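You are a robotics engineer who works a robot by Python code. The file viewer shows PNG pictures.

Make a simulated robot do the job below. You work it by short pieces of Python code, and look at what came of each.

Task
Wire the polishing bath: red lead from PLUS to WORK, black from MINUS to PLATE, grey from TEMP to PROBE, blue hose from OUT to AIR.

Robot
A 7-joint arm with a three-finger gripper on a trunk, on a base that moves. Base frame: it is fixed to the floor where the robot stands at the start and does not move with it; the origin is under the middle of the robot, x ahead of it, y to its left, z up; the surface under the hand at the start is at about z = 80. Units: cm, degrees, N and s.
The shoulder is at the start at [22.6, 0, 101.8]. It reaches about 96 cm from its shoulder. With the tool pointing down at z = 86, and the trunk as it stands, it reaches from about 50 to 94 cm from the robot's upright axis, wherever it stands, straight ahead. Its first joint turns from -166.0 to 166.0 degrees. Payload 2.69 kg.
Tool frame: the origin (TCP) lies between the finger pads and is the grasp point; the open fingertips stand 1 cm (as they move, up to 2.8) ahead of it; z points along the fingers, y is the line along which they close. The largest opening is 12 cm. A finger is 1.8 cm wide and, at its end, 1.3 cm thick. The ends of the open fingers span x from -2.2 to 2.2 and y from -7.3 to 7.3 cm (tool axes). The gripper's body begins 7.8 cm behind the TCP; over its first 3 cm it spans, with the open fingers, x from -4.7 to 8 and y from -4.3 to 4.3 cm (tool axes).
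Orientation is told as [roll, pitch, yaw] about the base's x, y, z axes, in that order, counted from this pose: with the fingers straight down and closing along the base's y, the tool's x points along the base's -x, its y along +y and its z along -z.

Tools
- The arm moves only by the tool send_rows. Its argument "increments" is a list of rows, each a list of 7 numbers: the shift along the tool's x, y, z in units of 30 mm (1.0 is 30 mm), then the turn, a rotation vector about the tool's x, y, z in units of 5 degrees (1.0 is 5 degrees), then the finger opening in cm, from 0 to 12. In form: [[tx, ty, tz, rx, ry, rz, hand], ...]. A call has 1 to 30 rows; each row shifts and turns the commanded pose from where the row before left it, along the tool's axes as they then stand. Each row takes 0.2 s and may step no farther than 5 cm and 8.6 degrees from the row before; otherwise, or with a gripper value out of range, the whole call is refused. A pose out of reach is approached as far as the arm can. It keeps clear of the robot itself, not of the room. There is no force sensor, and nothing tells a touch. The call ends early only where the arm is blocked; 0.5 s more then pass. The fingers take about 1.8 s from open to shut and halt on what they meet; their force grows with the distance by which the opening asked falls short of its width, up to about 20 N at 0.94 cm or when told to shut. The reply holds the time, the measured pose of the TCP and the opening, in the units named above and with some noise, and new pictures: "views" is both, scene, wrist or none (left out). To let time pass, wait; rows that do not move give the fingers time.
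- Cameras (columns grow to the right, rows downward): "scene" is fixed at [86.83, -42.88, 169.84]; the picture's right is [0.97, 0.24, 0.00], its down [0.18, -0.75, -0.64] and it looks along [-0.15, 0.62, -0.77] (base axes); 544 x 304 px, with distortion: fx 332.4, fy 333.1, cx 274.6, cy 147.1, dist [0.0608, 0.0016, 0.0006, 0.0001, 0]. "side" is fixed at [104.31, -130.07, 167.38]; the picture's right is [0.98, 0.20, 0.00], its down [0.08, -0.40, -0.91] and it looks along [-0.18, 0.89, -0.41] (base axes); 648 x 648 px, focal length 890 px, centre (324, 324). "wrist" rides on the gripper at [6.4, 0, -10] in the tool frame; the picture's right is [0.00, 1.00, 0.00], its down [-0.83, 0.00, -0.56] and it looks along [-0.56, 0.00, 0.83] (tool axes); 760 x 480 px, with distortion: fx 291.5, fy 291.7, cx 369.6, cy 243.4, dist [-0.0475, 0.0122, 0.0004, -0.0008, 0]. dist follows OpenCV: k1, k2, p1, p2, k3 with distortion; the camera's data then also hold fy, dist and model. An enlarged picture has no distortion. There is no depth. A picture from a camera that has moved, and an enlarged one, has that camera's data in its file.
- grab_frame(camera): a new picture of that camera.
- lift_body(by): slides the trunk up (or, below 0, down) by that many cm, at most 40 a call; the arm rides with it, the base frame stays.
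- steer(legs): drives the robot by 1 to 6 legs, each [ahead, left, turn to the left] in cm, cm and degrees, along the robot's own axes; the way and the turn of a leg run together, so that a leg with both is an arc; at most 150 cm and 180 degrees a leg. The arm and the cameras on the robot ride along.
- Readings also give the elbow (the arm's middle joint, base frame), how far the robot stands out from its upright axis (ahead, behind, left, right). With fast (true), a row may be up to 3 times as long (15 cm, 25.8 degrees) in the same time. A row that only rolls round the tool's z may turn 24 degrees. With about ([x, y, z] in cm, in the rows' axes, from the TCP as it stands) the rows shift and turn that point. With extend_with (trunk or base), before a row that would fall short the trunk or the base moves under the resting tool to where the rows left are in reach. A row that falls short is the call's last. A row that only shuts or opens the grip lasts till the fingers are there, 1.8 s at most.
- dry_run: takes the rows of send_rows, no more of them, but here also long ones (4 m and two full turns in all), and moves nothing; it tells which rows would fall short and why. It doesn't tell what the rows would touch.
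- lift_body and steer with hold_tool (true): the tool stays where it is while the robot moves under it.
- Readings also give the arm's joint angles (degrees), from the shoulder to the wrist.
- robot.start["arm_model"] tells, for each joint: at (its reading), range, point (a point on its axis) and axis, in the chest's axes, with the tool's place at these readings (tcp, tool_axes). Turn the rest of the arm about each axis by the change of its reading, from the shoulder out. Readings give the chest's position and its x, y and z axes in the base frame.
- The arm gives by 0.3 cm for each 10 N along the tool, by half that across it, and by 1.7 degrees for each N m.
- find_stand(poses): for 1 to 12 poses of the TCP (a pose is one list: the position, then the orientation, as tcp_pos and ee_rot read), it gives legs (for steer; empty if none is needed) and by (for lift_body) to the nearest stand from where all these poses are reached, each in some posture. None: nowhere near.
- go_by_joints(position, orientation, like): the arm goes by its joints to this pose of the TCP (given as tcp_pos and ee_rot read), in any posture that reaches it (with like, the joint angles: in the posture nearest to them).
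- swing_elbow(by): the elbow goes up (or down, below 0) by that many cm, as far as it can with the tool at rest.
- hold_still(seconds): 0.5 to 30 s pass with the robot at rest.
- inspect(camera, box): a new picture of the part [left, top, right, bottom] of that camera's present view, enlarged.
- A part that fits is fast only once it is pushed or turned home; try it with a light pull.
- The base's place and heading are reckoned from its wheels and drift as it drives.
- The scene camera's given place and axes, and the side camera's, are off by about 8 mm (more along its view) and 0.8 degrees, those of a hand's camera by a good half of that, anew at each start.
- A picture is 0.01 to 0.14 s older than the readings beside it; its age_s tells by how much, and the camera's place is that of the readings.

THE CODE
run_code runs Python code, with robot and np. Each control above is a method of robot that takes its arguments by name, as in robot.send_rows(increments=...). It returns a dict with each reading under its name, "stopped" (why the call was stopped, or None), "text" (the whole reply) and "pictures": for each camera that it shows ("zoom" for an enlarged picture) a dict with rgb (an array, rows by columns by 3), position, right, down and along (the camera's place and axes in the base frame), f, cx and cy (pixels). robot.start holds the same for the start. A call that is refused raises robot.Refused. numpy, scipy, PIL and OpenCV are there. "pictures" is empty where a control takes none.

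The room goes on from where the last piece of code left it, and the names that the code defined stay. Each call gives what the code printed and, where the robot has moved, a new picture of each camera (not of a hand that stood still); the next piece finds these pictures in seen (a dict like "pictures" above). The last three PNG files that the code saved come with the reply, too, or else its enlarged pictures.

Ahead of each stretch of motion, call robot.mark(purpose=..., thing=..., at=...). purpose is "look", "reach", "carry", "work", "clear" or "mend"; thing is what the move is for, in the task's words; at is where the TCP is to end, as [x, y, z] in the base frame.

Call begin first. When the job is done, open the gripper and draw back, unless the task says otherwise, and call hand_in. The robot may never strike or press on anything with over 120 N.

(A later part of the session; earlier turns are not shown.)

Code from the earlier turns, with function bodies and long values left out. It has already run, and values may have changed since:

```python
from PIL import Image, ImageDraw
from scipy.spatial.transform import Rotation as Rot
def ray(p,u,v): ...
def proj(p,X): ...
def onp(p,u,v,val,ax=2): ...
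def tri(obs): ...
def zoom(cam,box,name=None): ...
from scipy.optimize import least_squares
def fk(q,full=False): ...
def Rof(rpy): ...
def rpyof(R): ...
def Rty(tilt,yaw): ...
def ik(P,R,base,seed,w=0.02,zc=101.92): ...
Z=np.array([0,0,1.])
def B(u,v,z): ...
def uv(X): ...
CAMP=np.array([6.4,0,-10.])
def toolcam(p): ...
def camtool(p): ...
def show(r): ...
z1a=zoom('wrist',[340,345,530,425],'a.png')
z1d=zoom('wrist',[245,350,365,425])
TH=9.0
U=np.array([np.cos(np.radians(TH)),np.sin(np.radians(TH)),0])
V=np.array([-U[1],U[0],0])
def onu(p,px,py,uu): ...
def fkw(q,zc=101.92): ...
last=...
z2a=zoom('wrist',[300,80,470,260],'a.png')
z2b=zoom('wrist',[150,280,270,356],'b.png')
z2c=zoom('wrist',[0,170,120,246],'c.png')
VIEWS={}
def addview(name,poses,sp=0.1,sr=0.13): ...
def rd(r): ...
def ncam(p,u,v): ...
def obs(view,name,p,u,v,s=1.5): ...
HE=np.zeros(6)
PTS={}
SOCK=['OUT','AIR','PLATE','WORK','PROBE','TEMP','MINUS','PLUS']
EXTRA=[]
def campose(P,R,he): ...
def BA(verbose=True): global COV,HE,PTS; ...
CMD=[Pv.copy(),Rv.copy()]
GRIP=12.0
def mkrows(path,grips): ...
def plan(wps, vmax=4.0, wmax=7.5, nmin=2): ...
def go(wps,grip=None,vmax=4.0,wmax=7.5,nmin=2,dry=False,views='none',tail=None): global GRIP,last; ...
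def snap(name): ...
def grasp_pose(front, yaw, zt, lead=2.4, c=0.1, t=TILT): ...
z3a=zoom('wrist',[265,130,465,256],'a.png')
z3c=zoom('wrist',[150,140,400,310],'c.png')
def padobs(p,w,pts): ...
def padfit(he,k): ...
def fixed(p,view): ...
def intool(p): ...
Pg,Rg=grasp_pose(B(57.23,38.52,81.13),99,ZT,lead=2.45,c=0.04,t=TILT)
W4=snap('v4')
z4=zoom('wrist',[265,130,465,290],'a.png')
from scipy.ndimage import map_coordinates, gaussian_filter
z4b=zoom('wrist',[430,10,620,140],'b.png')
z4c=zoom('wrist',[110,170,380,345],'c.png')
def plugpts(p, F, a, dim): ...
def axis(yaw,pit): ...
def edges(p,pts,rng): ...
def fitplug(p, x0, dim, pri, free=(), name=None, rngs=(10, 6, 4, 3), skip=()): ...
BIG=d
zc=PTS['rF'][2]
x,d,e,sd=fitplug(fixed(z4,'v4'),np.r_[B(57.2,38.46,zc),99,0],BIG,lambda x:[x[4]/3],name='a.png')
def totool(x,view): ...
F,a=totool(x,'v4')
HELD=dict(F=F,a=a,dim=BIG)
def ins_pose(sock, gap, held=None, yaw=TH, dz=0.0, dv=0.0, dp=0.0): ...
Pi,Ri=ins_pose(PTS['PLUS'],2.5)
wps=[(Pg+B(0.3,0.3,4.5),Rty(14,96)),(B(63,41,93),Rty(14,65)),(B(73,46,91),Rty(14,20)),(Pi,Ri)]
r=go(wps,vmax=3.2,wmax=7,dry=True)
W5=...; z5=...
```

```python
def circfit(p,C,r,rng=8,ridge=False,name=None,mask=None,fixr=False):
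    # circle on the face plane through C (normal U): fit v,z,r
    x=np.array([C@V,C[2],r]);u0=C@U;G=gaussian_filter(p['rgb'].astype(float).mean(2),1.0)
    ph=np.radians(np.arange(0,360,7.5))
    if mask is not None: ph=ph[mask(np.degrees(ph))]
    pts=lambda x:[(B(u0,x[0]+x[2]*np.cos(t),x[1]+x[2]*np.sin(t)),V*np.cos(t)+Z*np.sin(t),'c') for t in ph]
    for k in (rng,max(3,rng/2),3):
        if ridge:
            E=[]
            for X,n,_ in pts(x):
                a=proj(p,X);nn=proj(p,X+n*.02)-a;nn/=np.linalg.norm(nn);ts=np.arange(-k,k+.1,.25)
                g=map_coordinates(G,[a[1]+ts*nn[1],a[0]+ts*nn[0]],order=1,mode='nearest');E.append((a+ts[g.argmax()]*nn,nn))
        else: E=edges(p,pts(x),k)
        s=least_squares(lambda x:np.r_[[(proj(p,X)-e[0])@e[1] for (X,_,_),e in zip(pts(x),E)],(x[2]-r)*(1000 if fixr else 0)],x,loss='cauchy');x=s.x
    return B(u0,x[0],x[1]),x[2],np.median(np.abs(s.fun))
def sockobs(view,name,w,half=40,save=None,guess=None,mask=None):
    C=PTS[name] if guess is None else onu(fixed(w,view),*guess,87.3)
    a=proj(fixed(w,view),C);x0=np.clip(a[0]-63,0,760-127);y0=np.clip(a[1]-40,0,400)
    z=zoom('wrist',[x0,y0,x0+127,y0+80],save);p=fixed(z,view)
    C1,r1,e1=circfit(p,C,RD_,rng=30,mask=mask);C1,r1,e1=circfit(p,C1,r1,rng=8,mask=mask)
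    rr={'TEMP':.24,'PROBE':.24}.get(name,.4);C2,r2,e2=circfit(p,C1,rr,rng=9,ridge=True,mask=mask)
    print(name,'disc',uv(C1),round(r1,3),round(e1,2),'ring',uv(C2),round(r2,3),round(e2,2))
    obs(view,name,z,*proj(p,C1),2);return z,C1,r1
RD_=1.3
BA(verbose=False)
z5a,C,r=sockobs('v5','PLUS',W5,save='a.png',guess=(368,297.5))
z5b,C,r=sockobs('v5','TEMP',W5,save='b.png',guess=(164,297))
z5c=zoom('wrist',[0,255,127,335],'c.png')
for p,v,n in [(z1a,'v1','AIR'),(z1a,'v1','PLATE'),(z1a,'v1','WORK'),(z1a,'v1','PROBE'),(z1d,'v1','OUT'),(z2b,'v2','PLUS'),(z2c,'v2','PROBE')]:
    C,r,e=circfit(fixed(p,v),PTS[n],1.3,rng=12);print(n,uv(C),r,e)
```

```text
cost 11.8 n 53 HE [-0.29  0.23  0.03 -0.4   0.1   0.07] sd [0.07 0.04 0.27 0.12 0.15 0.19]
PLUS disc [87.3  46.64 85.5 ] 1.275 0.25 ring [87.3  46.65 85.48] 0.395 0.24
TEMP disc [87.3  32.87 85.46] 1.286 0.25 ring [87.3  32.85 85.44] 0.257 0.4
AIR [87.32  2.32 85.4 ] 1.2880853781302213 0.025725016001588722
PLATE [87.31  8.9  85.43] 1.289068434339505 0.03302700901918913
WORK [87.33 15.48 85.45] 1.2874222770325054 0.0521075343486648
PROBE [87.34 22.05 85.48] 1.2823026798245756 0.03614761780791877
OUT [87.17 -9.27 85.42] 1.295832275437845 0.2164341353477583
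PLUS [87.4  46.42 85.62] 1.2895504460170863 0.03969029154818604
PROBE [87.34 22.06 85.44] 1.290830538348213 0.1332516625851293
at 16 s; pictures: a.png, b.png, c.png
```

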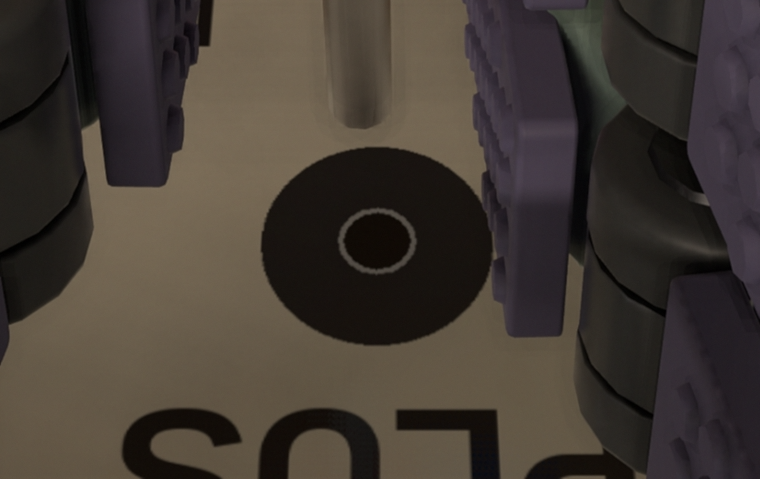

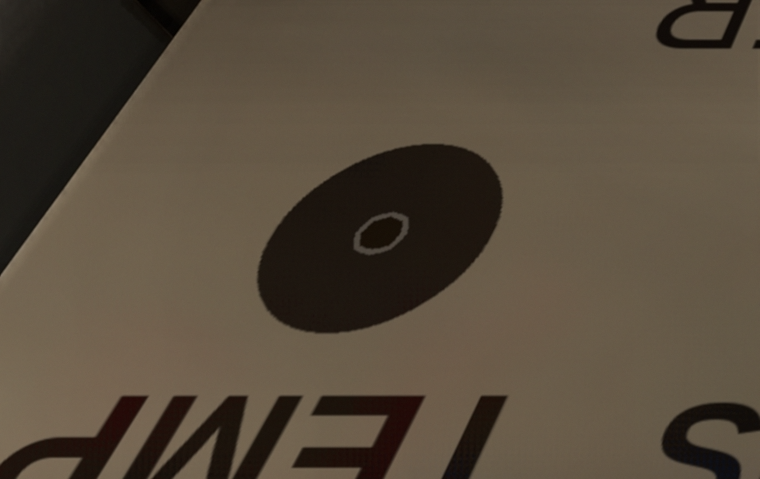

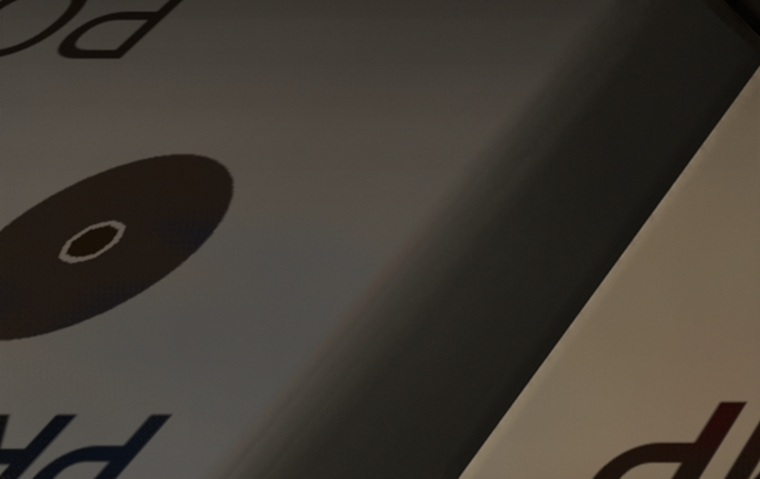

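```python
RNG=[]
def rngobs(view,name,z,C,r,s=0.006): RNG.append((view,name,r/np.linalg.norm(C-fixed(z,view)['position']),s))
for p,v,n in [(z1a,'v1','AIR'),(z1a,'v1','PLATE'),(z1a,'v1','WORK'),(z1a,'v1','PROBE'),(z1d,'v1','OUT'),(z2b,'v2','PLUS'),(z2c,'v2','PROBE'),(z5a,'v5','PLUS'),(z5b,'v5','TEMP')]:
    C=PTS[n] if v!='v5' else {'PLUS':B(87.3,46.64,85.5),'TEMP':B(87.3,32.87,85.46)}[n]
    C,r,e=circfit(fixed(p,v),C,1.29,rng=8);rngobs(v,n,p,C,r,0.008 if v!='v5' else 0.005)
def rngres(he,pt,vs):
    rr=np.array([k*np.linalg.norm(pt[n]-campose(*vs[v],he)[0]) for v,n,k,s in RNG]);return (rr-rr.mean())/np.array([x[3] for x in RNG])
EXTRA.append(rngres)
obs('v5','PROBE',z5c,92,242,3)
BA(verbose=SOCK+['v5','rF'])
def fitheld(z,view,name=None,skip=(),h=None):
    h=h or HELD;P,R=VIEWS[view]['Pf'],VIEWS[view]['Rf'];aw=R@h['a']
    x0=np.r_[P+R@h['F'],np.degrees(np.arctan2(aw[1],aw[0])),np.degrees(np.arcsin(aw[2]))]
    x,d,e,sd=fitplug(fixed(z,view),x0,h['dim'],lambda x:np.r_[(x[:3]-x0[:3])/.2,(x[3:5]-x0[3:5])/2],name=name,skip=skip,rngs=(6,4,3))
    F,a=totool(x,view);print('plug front',uv(x[:3]),'yaw,pitch',x[3:5],'tip',uv(x[:3]+axis(*x[3:5])*d['Lp']),'rms',round(e,2),'| tool F',F,'tilt',round(np.degrees(np.arctan2(a[2],-a[0])),2),'tip',F+a*d['Lp'])
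    return dict(F=F,a=a,dim=h['dim'])
h4=fitheld(z4,'v4');h5=fitheld(z5,'v5','a.png')
print(uv(VIEWS['v5']['Pf']),rpyof(VIEWS['v5']['Rf']),uv(CMD[0]),rpyof(CMD[1]))
```

```text
cost 16.9 n 67 HE [-0.33  0.21  0.09 -0.47  0.21  0.05] sd [0.07 0.03 0.25 0.1  0.12 0.12]
AIR    [87.39  2.36 85.24] [0.11 0.1  0.27]
MINUS  [87.47 39.73 85.33] [0.12 0.14 0.27]
OUT    [87.16 -9.25 85.27] [0.19 0.1  0.29]
PLATE  [87.37  8.97 85.24] [0.12 0.1  0.27]
PLUS   [87.53 46.65 85.33] [0.1  0.09 0.27]
PROBE  [87.43 22.15 85.25] [0.09 0.08 0.27]
TEMP   [87.45 32.8  85.33] [0.1  0.09 0.27]
WORK   [87.4  15.55 85.24] [0.12 0.1  0.27]
rF     [57.19 41.44 81.08] [0.07 0.19 0.3 ]
v5 [ 0.01  0.    0.03  0.04 -0.   -0.01]
plug front [57.07 38.5  81.09] yaw,pitch [99.27 -0.04] tip [57.06 41.54 81.09] rms 0.58 | tool F [-2.27 -0.01  2.75] tilt 13.8 tip [-5.23  0.    3.48]
plug front [81.98 46.47 85.36] yaw,pitch [9.63 0.84] tip [85.03 46.51 85.4 ] rms 0.72 | tool F [-2.35  0.01  2.9 ] tilt 13.05 tip [-5.32  0.05  3.59]
[79.   46.48 87.61] [ -0.31 -13.9    8.88] [79.03 46.46 87.65] [ -0.   -13.67   8.8 ]
at 16 s; pictures: a.png
```

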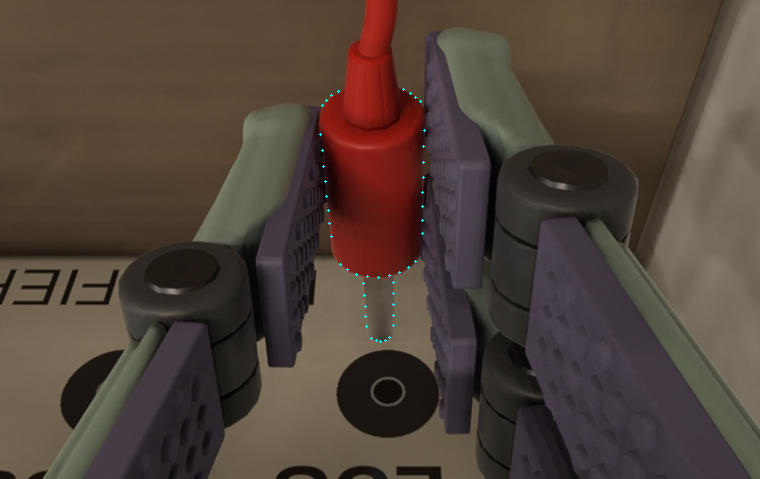

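```python
def hmean(*hs):
    a=np.mean([h['a'] for h in hs],0);return dict(F=np.mean([h['F'] for h in hs],0),a=a/np.linalg.norm(a),dim=hs[0]['dim'])
HELD=hmean(h4,h4,h5)
def tipw(view,h=None):
    h=h or HELD;return VIEWS[view]['Pf']+VIEWS[view]['Rf']@(h['F']+h['a']*h['dim']['Lp'])
dlt=PTS['PLUS']-0.25*U-tipw('v5');print(uv(dlt))
robot.mark(purpose='carry',thing='red lead',at=(CMD[0]+dlt).round(1).tolist())
go([(CMD[0]+dlt,CMD[1])],vmax=1.0)
W6=snap('v6');BA(verbose=False)
z6=zoom('wrist',[305,230,432,310],'a.png')
zs=zoom('side',[320,260,428,368],'b.png')
zs=zoom('scene',[270,55,361,106],'c.png')
```

```text
[ 2.33  0.18 -0.13]
rows 4 t 17.6 uvz [81.26 46.78 87.47] err [-0.1   0.15 -0.05] rot [-0.3, -14.0, 8.8] grip 1.8 q [3.4, 101.8, -93.3, 70.2, 89.3, -85.6, 67.2] chest 101.7
cost 16.9 n 67 HE [-0.33  0.21  0.09 -0.47  0.21  0.05] sd [0.07 0.03 0.25 0.1  0.12 0.12]
at 18 s; pictures: scene, wrist, side, a.png, b.png, c.png
```

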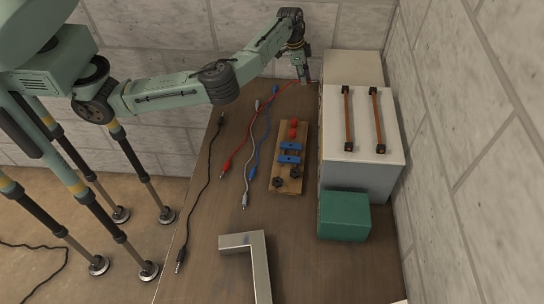

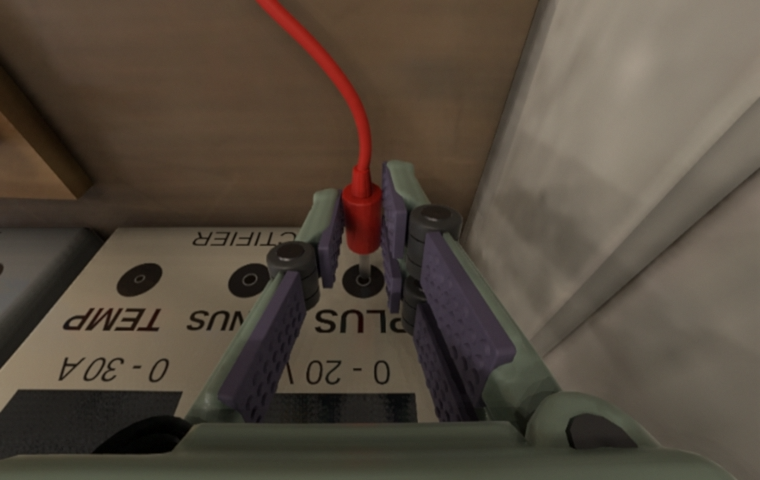

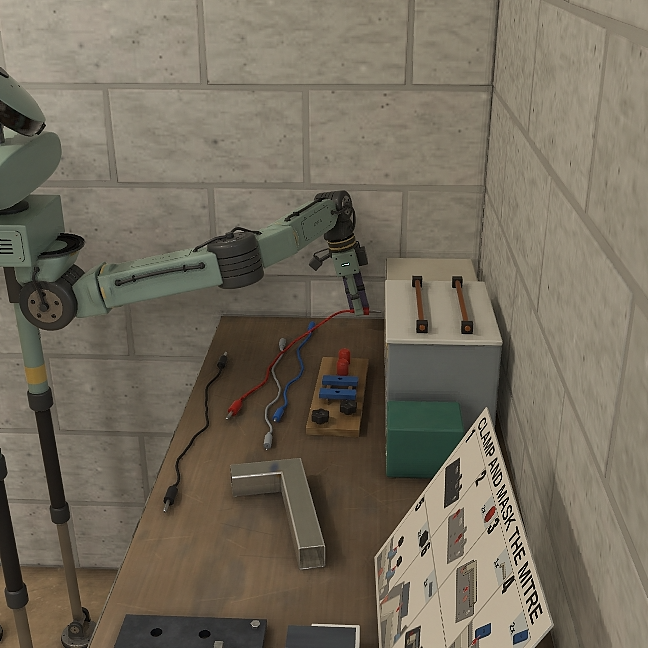

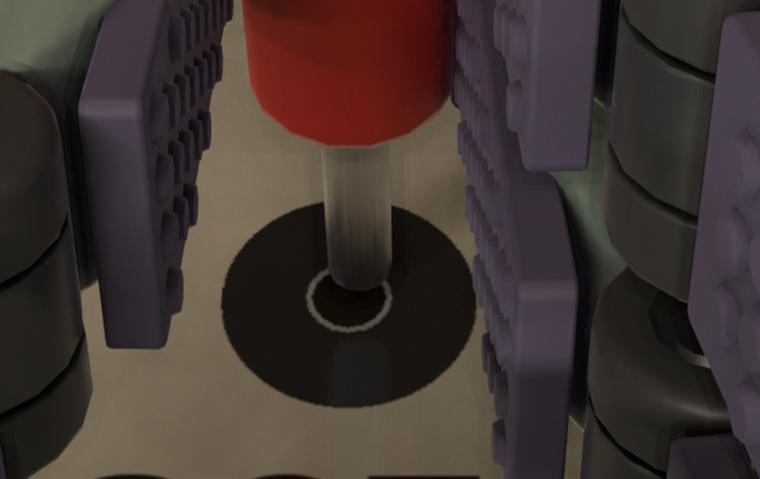

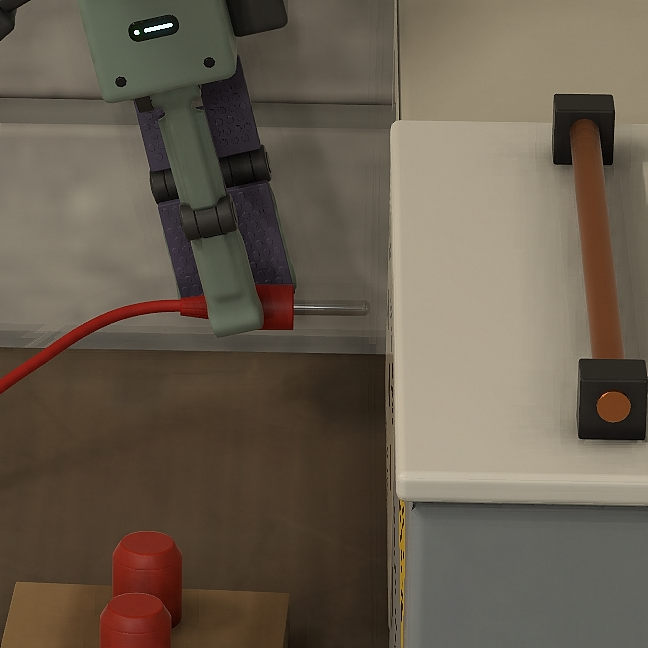

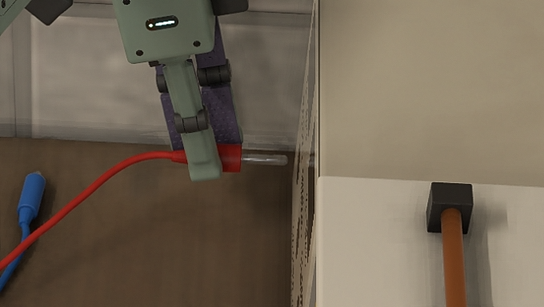

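```python
z6b,C,r=sockobs('v6','MINUS',W6,guess=(249,280),mask=lambda a:(a>80)&(a<300))
z6c,C2,r2=sockobs('v6','TEMP',W6,guess=(139.5,279.5));rngobs('v6','TEMP',z6c,C2,r2,.005)
z6d,C2,r2=sockobs('v6','PLUS',W6,guess=(363.3,279.7),mask=lambda a:(a<230)|(a>310));rngobs('v6','PLUS',z6d,C2,r2,.005)
BA(verbose=['PLUS','MINUS','TEMP','v5','v6'])
print('tip',uv(tipw('v6')))
zs=zoom('side',[335,275,443,383]);zn=zoom('scene',[285,65,345,99])
tp=tipw('v6');Fw=VIEWS['v6']['Pf']+VIEWS['v6']['Rf']@HELD['F']
for p,nm,sc in ((zs,'a.png',2),(zn,'b.png',2)):
    im=Image.fromarray(p['rgb']).resize((p['rgb'].shape[1]*sc,p['rgb'].shape[0]*sc),Image.LANCZOS);im.save(nm)
    print([ (n,proj(p,X)*sc) for n,X in dict(F=Fw,tip=tp,PLUS=PTS['PLUS'],MINUS=PTS['MINUS'],TEMP=PTS['TEMP'],PROBE=PTS['PROBE'],corner=B(87.5,50,80.2)).items()])
```

```text
MINUS disc [87.3  39.86 85.48] 1.27 0.05 ring [87.3  39.86 85.46] 0.394 0.22
TEMP disc [87.3  32.97 85.44] 1.283 0.27 ring [87.3  32.94 85.42] 0.256 0.3
PLUS disc [87.3  46.71 85.51] 1.274 0.25 ring [87.3  46.71 85.5 ] 0.398 0.27
cost 17.6 n 75 HE [-0.33  0.21  0.1  -0.48  0.19  0.01] sd [0.06 0.03 0.24 0.09 0.12 0.12]
MINUS  [87.48 39.76 85.35] [0.08 0.06 0.26]
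PLUS   [87.53 46.68 85.34] [0.08 0.06 0.26]
TEMP   [87.44 32.84 85.34] [0.08 0.07 0.26]
v5 [-0.01  0.03  0.04  0.05 -0.   -0.01]
v6 [ 0.02 -0.03 -0.02 -0.    0.    0.  ]
tip [87.18 46.77 85.34]
[('F', array([380.79, 371.42])), ('tip', array([537.4 , 373.07])), ('PLUS', array([555.38, 374.99])), ('MINUS', array([558.  , 519.55])), ('TEMP', array([561.28, 673.5 ])), ('PROBE', array([570.16, 935.54])), ('corner', array([544.88, 546.41]))]
[('F', array([434.47, 332.68])), ('tip', array([576.37, 339.06])), ('PLUS', array([592.63, 342.48])), ('MINUS', array([590.65, 558.45])), ('TEMP', array([588.95, 790.08])), ('PROBE', array([ 588.88, 1184.87])), ('corner', array([568.58, 425.56]))]
at 18 s; pictures: a.png, b.png
```

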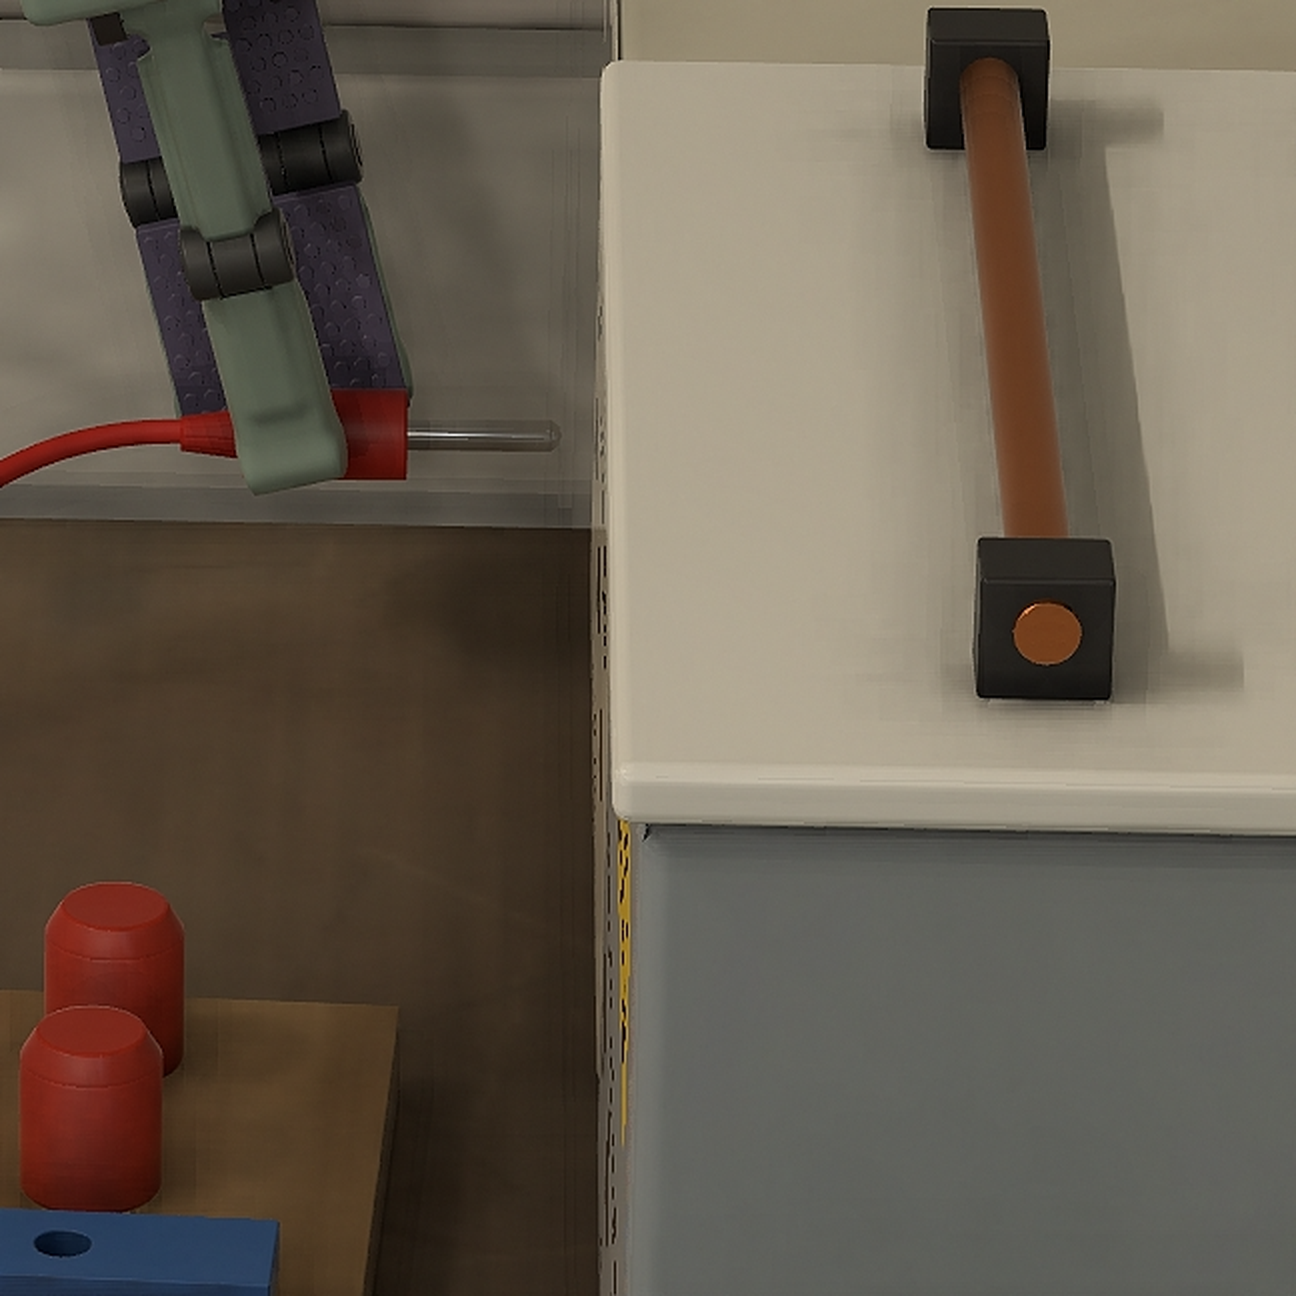

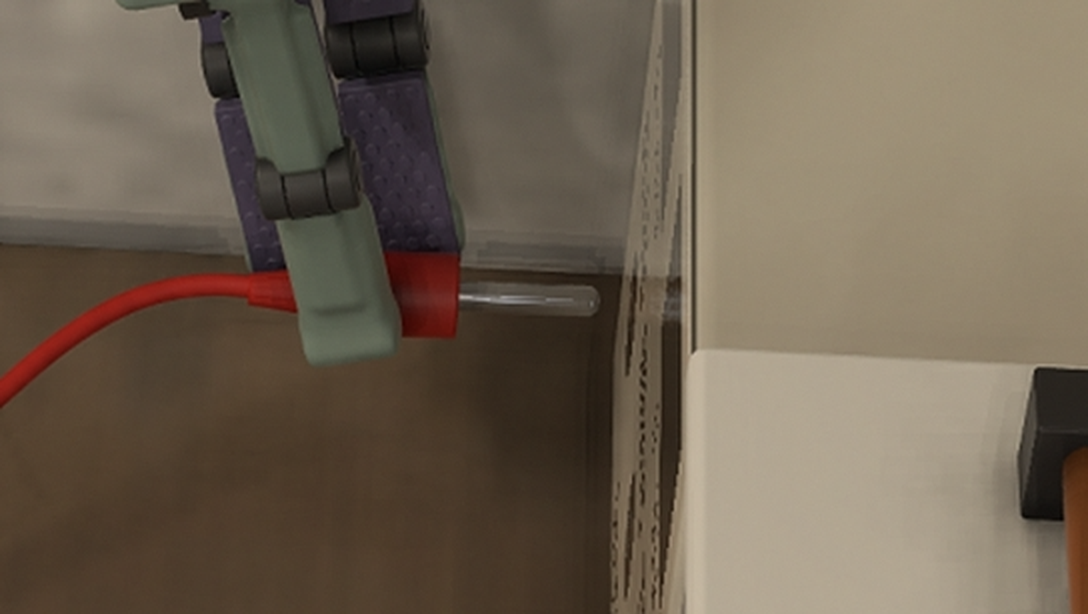

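```python
def avgzoom(cam,box,n=4):
    ps=[zoom(cam,box) for _ in range(n)];p=dict(ps[0]);p['rgb']=np.mean([q['rgb'] for q in ps],0).astype(np.uint8);return p
zn6=avgzoom('scene',[295,62,345,112]);zs6=avgzoom('side',[350,285,410,345])
print(zn6['rgb'].shape,zs6['rgb'].shape)
def stretch(p,c,w,h,sx,sy,name):
    x0,y0=int(c[0]-w/2),int(c[1]-h/2);x0=max(x0,0);y0=max(y0,0)
    im=Image.fromarray(p['rgb'][y0:y0+h,x0:x0+w]);im=im.resize((im.width*sx,im.height*sy),Image.BICUBIC);im.save(name);print(name,'origin',x0,y0,'scale',sx,sy)
stretch(zn6,proj(zn6,PTS['PLUS'])+[0,40],90,230,10,4,'a.png')
stretch(zs6,proj(zs6,PTS['PLUS'])+[10,90],120,330,8,3,'b.png')
for p in (zn6,zs6): print(p['f'],[proj(p,X) for X in (tp,PTS['PLUS'],PTS['MINUS'])])
p=fixed(z6,'v6')
for g in (.35,.5,.7,.9): print(g,uv(onu(p,359.5,259,PTS['PLUS']@U-g-.3)-PTS['PLUS']))
```

```text
(307, 544, 3) (648, 648, 3)
a.png origin 212 59 scale 10 4
b.png origin 287 154 scale 8 3
2054.7 [array([251.97, 133.49]), array([257.51, 134.65]), array([256.83, 208.17])]
9614.0 [array([321.66, 227.76]), array([337.85, 229.49]), array([340.21, 359.59])]
0.35 [-0.65  0.12 -0.  ]
0.5 [-0.8   0.12  0.11]
0.7 [-1.    0.13  0.26]
0.9 [-1.2   0.13  0.41]
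at 18 s; pictures: a.png, b.png
```

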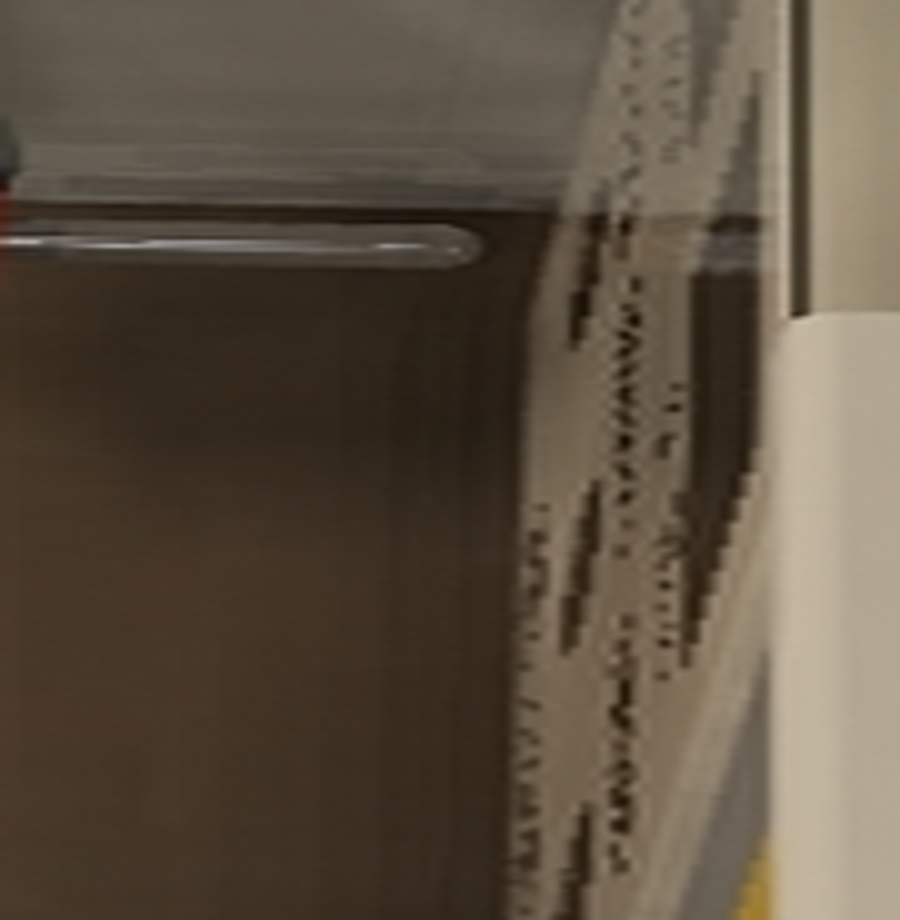

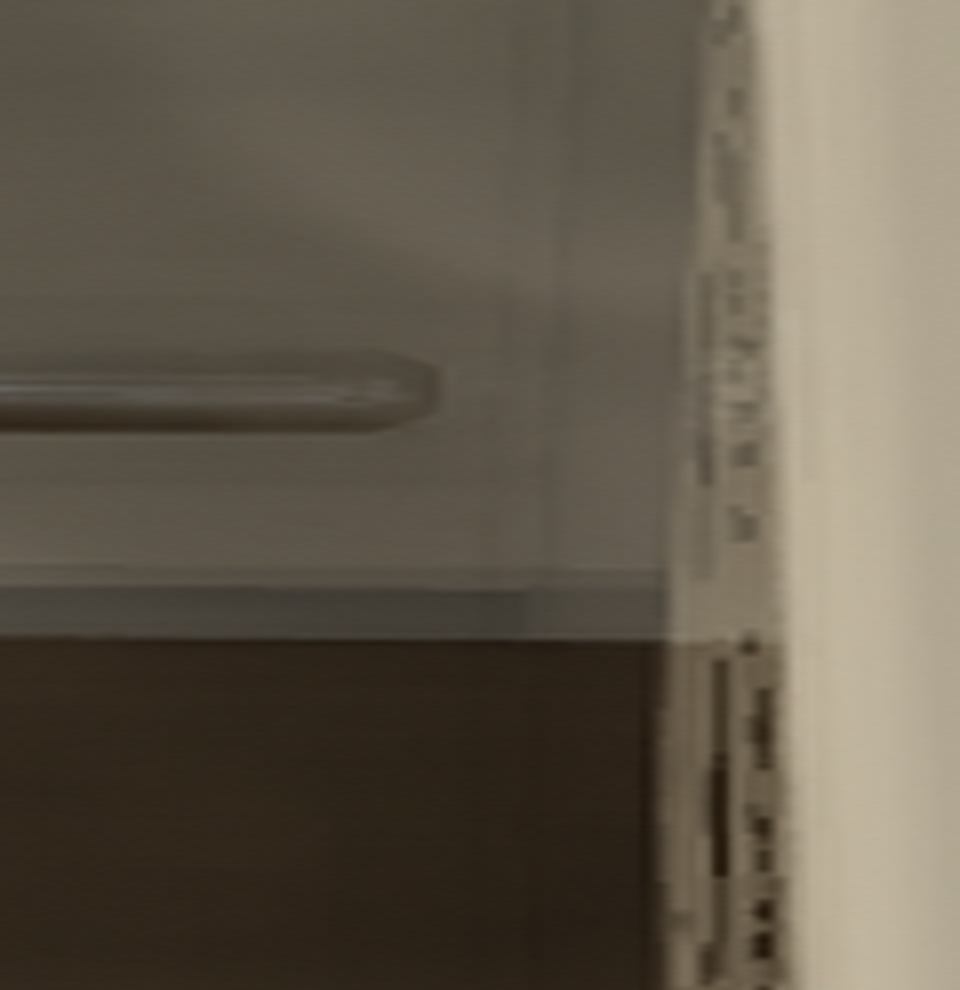

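```python
def scaled(h,k):
    c=CAMP+HE[:3];d={n:v*k for n,v in h['dim'].items()};return dict(F=c+(h['F']-c)*k,a=h['a'],dim=d)
HELD=scaled(HELD,0.977);BIG=HELD['dim'];print(HELD,uv(tipw('v6')-PTS['PLUS']))
P0=CMD[0]+B(0.35,-0.12,-0.24)
robot.mark(purpose='work',thing='red lead',at=(P0+3.3*U).round(1).tolist())
go([(P0,CMD[1]),(P0+0.5*U,CMD[1]),(P0+1.5*U,CMD[1])],vmax=0.5)
W7=snap('v7')
z7=zoom('wrist',[265,150,465,330],'a.png')
zs=zoom('side',[335,275,443,383],'b.png')
```

```text
{'F': array([-2.1 ,  0.  ,  2.51]), 'a': array([-0.97,  0.01,  0.23]), 'dim': {'r': np.float64(0.8735577953552613), 'L': np.float64(3.095688448702947), 'rp': np.float64(0.3006864847155339), 'Lp': np.float64(2.9761473814960167), 'vis': 1.1723999999999999}} [-0.68  0.1   0.23]
rows 6 t 19.2 uvz [83.06 46.61 87.38] err [-0.15  0.09  0.1 ] rot [-0.3, -13.9, 8.9] grip 1.8 q [2.1, 100.9, -93.3, 65.6, 88.8, -85.6, 63.9] chest 101.7
at 19 s; pictures: scene, wrist, side, a.png, b.png
```

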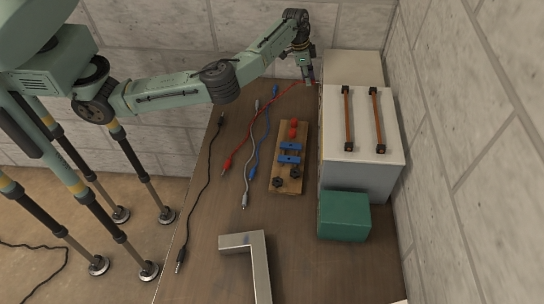

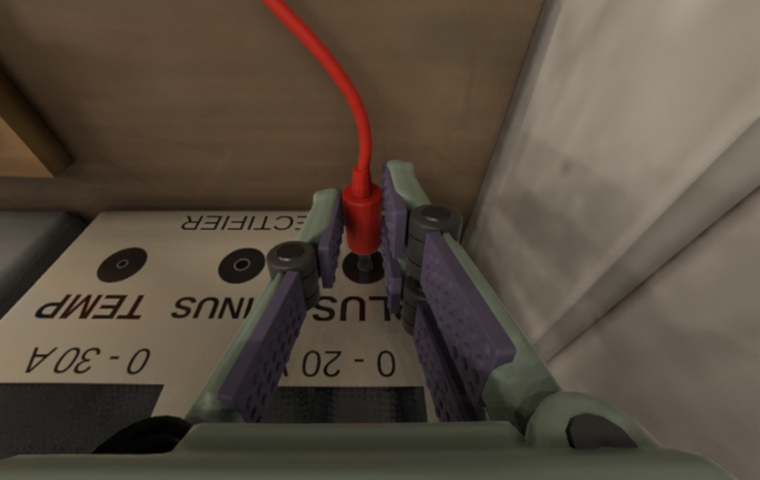

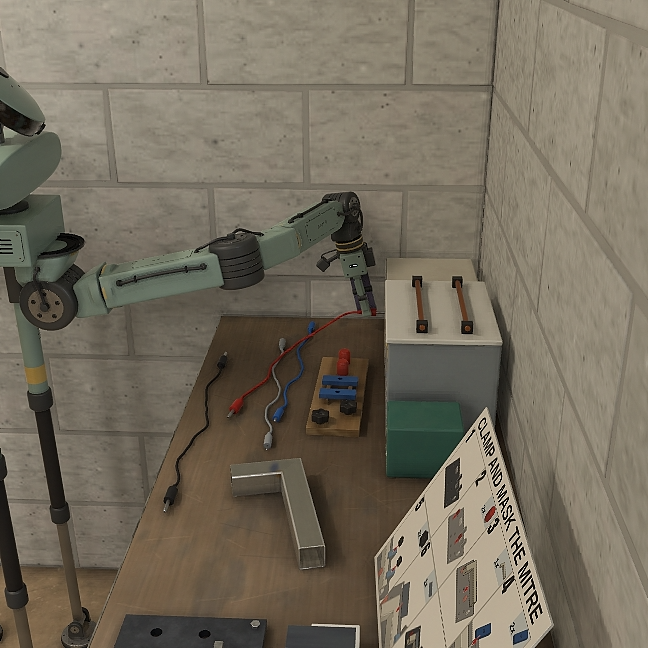

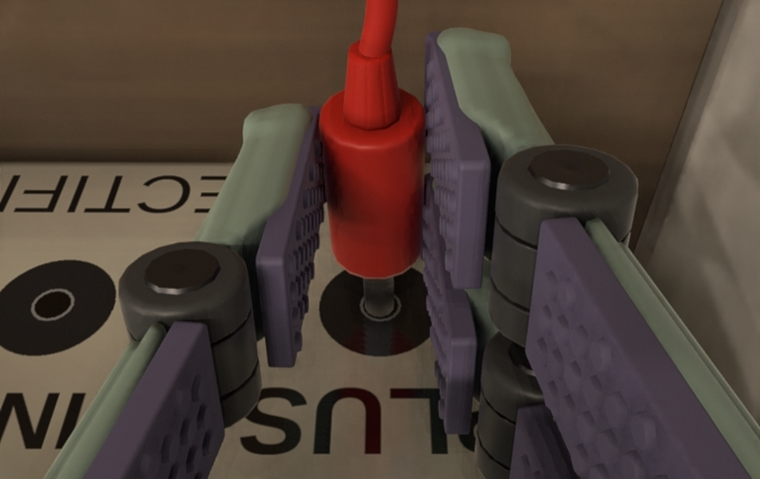

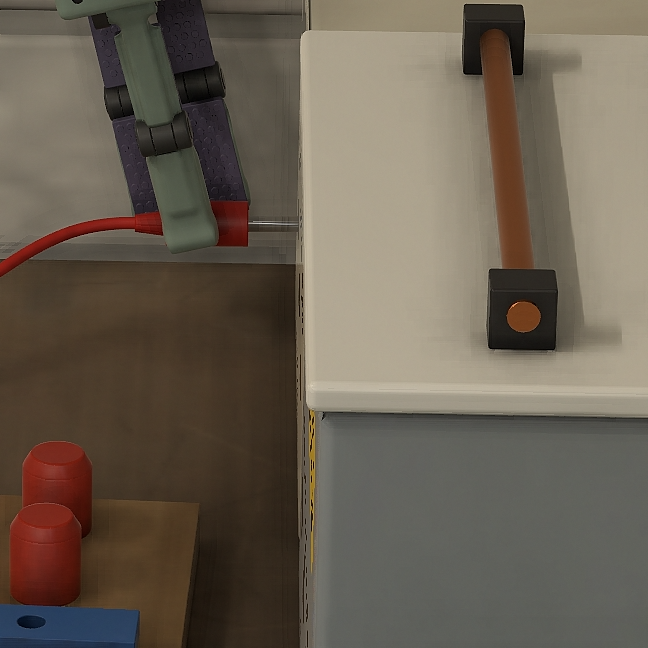

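```python
go([(CMD[0]+2.1*U,CMD[1])],vmax=0.6)
W8=snap('v8')
z8=zoom('wrist',[265,150,465,330],'a.png')
zs=zoom('side',[335,235,443,343],'b.png')
zn=zoom('scene',[275,35,366,95],'c.png')
```

```text
rows 6 t 20.7 uvz [84.79 46.72 87.35] err [-0.52  0.2   0.07] rot [-0.3, -13.3, 8.9] grip 1.8 q [-0.7, 101.1, -94.5, 58.5, 90.1, -85.5, 59.5] chest 101.52
at 21 s; pictures: scene, wrist, side, a.png, b.png, c.png
```

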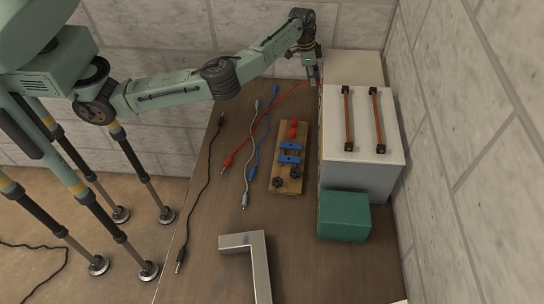

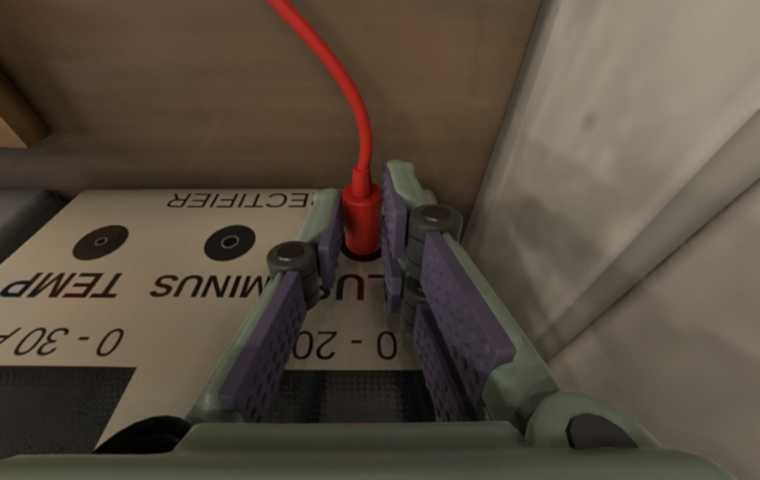

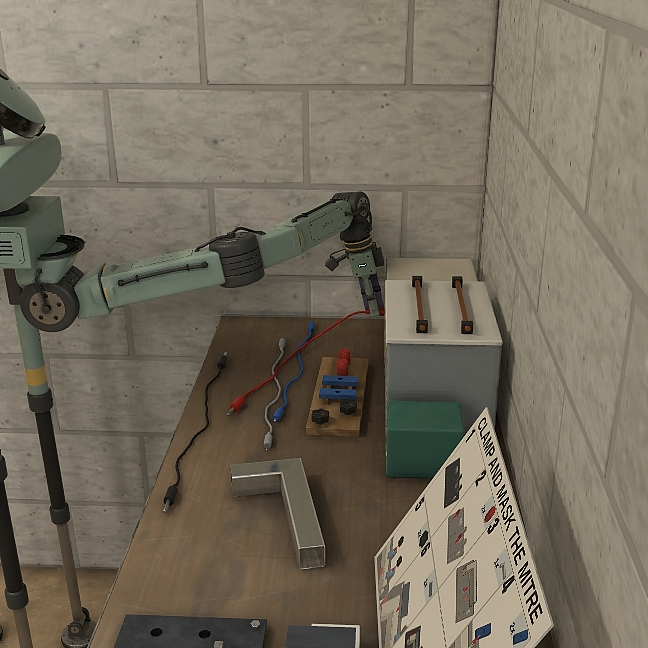

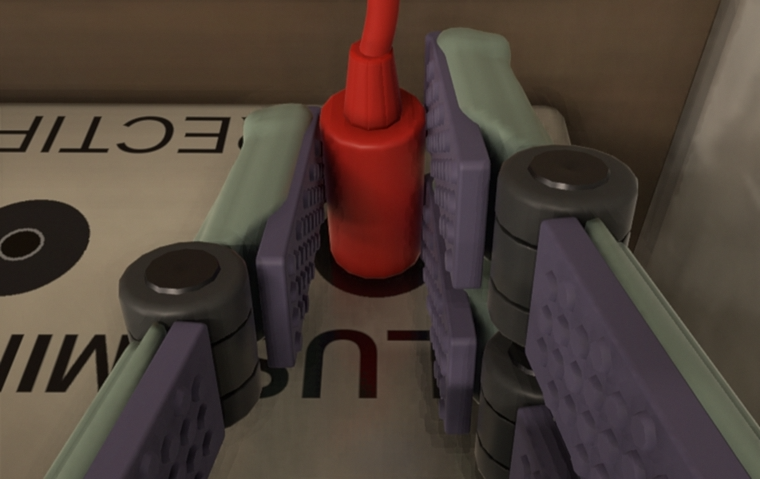

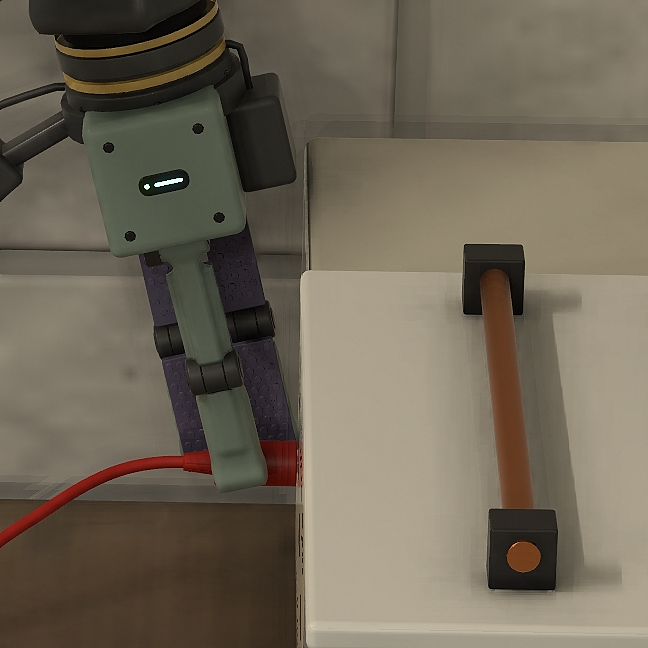

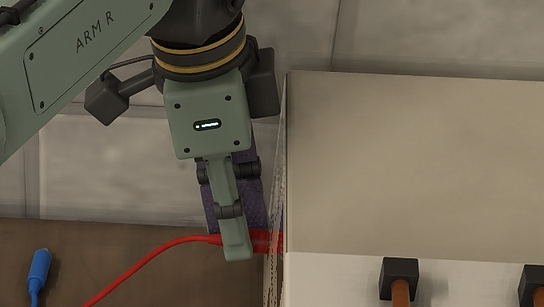

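```python
zs8=avgzoom('side',[350,285,410,345]);zn8=avgzoom('scene',[295,62,345,112])
stretch(zs8,[300,265],260,150,4,4,'a.png')
stretch(zn8,[250,130],130,110,8,8,'b.png')
BA(verbose=False)
z8b,C,r=sockobs('v8','MINUS',W8,guess=(229.5,242.5));rngobs('v8','MINUS',z8b,C,r,.005)
z8c,C,r=sockobs('v8','TEMP',W8,guess=(101,242));rngobs('v8','TEMP',z8c,C,r,.005)
BA(verbose=['PLUS','MINUS','TEMP','v8'])
print(uv(VIEWS['v8']['Pf']+VIEWS['v8']['Rf']@HELD['F']-PTS['PLUS']))
```

```text
a.png origin 170 190 scale 4 4
b.png origin 185 75 scale 8 8
cost 17.6 n 75 HE [-0.33  0.21  0.1  -0.48  0.19  0.01] sd [0.06 0.03 0.24 0.09 0.12 0.12]
MINUS disc [87.3  39.96 85.56] 1.261 0.25 ring [87.3  39.94 85.54] 0.392 0.49
TEMP disc [87.3  33.13 85.51] 1.27 0.3 ring [87.3  33.09 85.48] 0.255 0.41
cost 18.4 n 81 HE [-0.33  0.21  0.09 -0.48  0.19  0.02] sd [0.06 0.03 0.24 0.09 0.11 0.11]
MINUS  [87.52 39.76 85.33] [0.07 0.05 0.26]
PLUS   [87.55 46.69 85.34] [0.07 0.05 0.26]
TEMP   [87.46 32.84 85.33] [0.07 0.06 0.26]
v8 [-0.03 -0.03  0.01 -0.    0.   -0.01]
[-0.1  -0.01  0.06]
at 21 s; pictures: a.png, b.png
```

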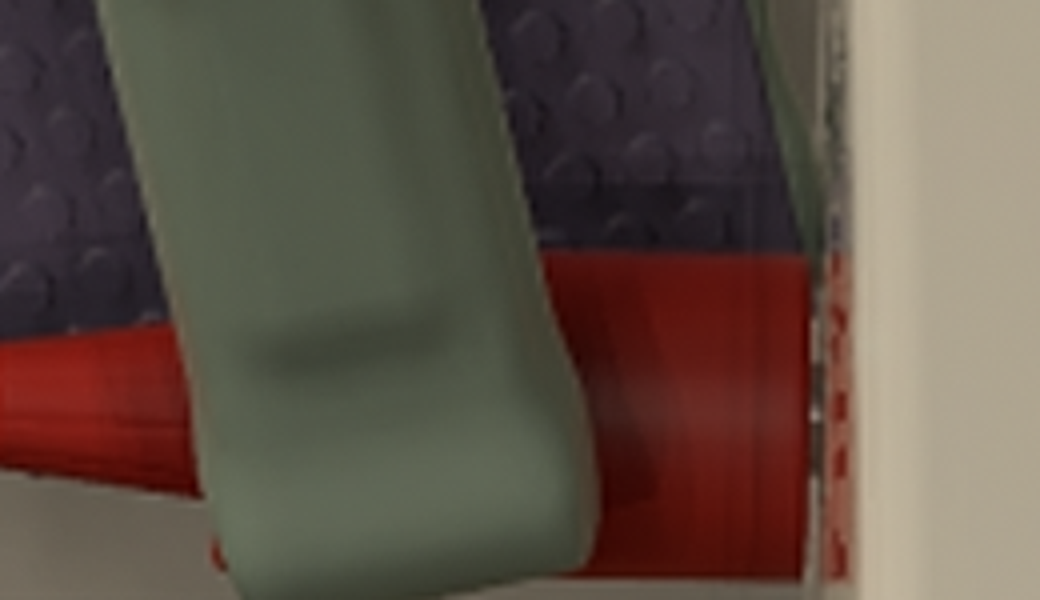

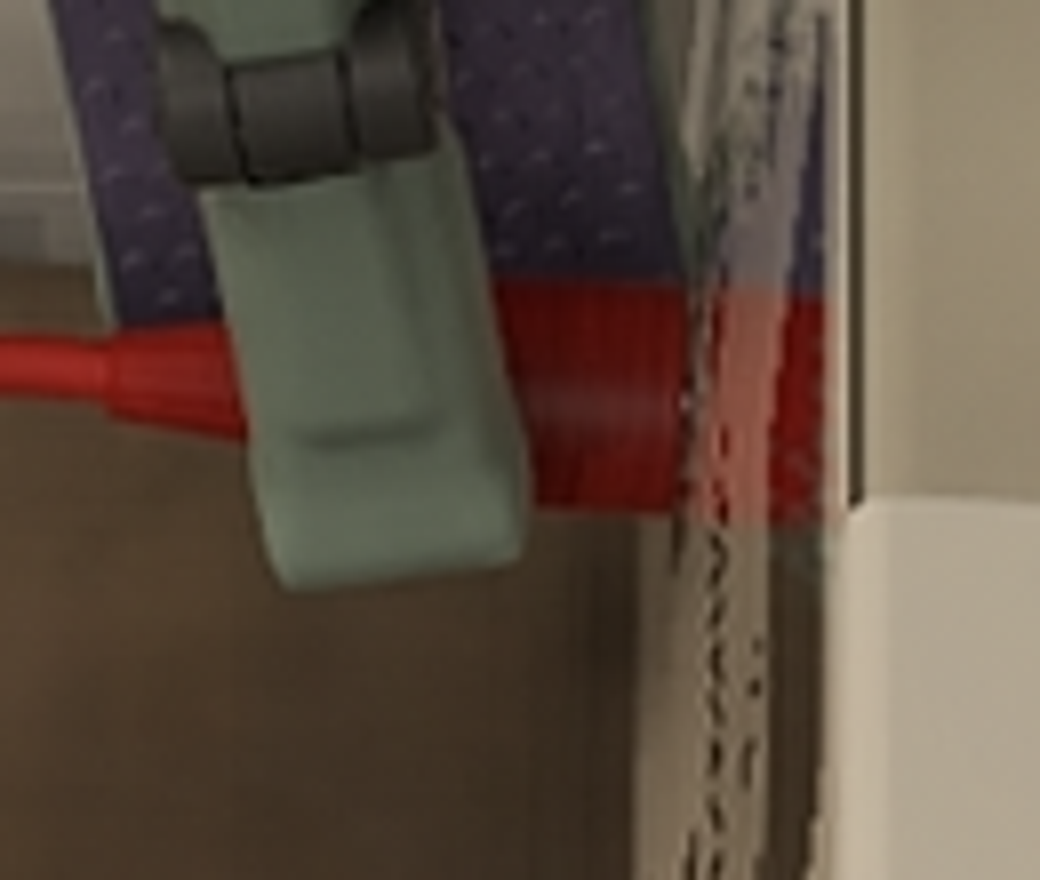

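```python
def seq(items,views='none'):
    # items: list of (P,R,grip) rows
    global GRIP,last
    rows=mkrows([(p,r) for p,r,g in items],[g for p,r,g in items])
    r=robot.send_rows(increments=rows,views=views);last=r;GRIP=items[-1][2]
    if r['stopped'] is None: CMD[0],CMD[1]=items[-1][0].copy(),items[-1][1].copy()
    else: print('STOPPED',r['text'])
    print('rows',len(rows),'t',r['time'],'uvz',uv(np.array(r['tcp_pos'])),'err',uv(np.array(r['tcp_pos'])-items[-1][0]),'rot',r['ee_rot'],'grip',r['grip_width'],'chest',r['chest position'][2])
    return r
P,R=CMD[0].copy(),CMD[1].copy();Ph=P.copy()
robot.mark(purpose='work',thing='red lead',at=(P-0.8*U).round(1).tolist())
seq([(P-0.3*U,R,1.68),(P-0.35*U,R,1.68),(P-0.55*U,R,1.68),(P-0.8*U,R,1.68)])
W9=snap('v9')
zs9=avgzoom('side',[350,285,410,345]);stretch(zs9,[300,265],260,150,4,4,'a.png')
z9=zoom('wrist',[265,150,465,330],'b.png')
```

```text
rows 4 t 22.4 uvz [84.56 46.7  87.25] err [ 0.05  0.18 -0.03] rot [0.1, -13.5, 8.9] grip 1.8 chest 101.51
a.png origin 170 190 scale 4 4
at 22 s; pictures: scene, wrist, side, a.png, b.png
```

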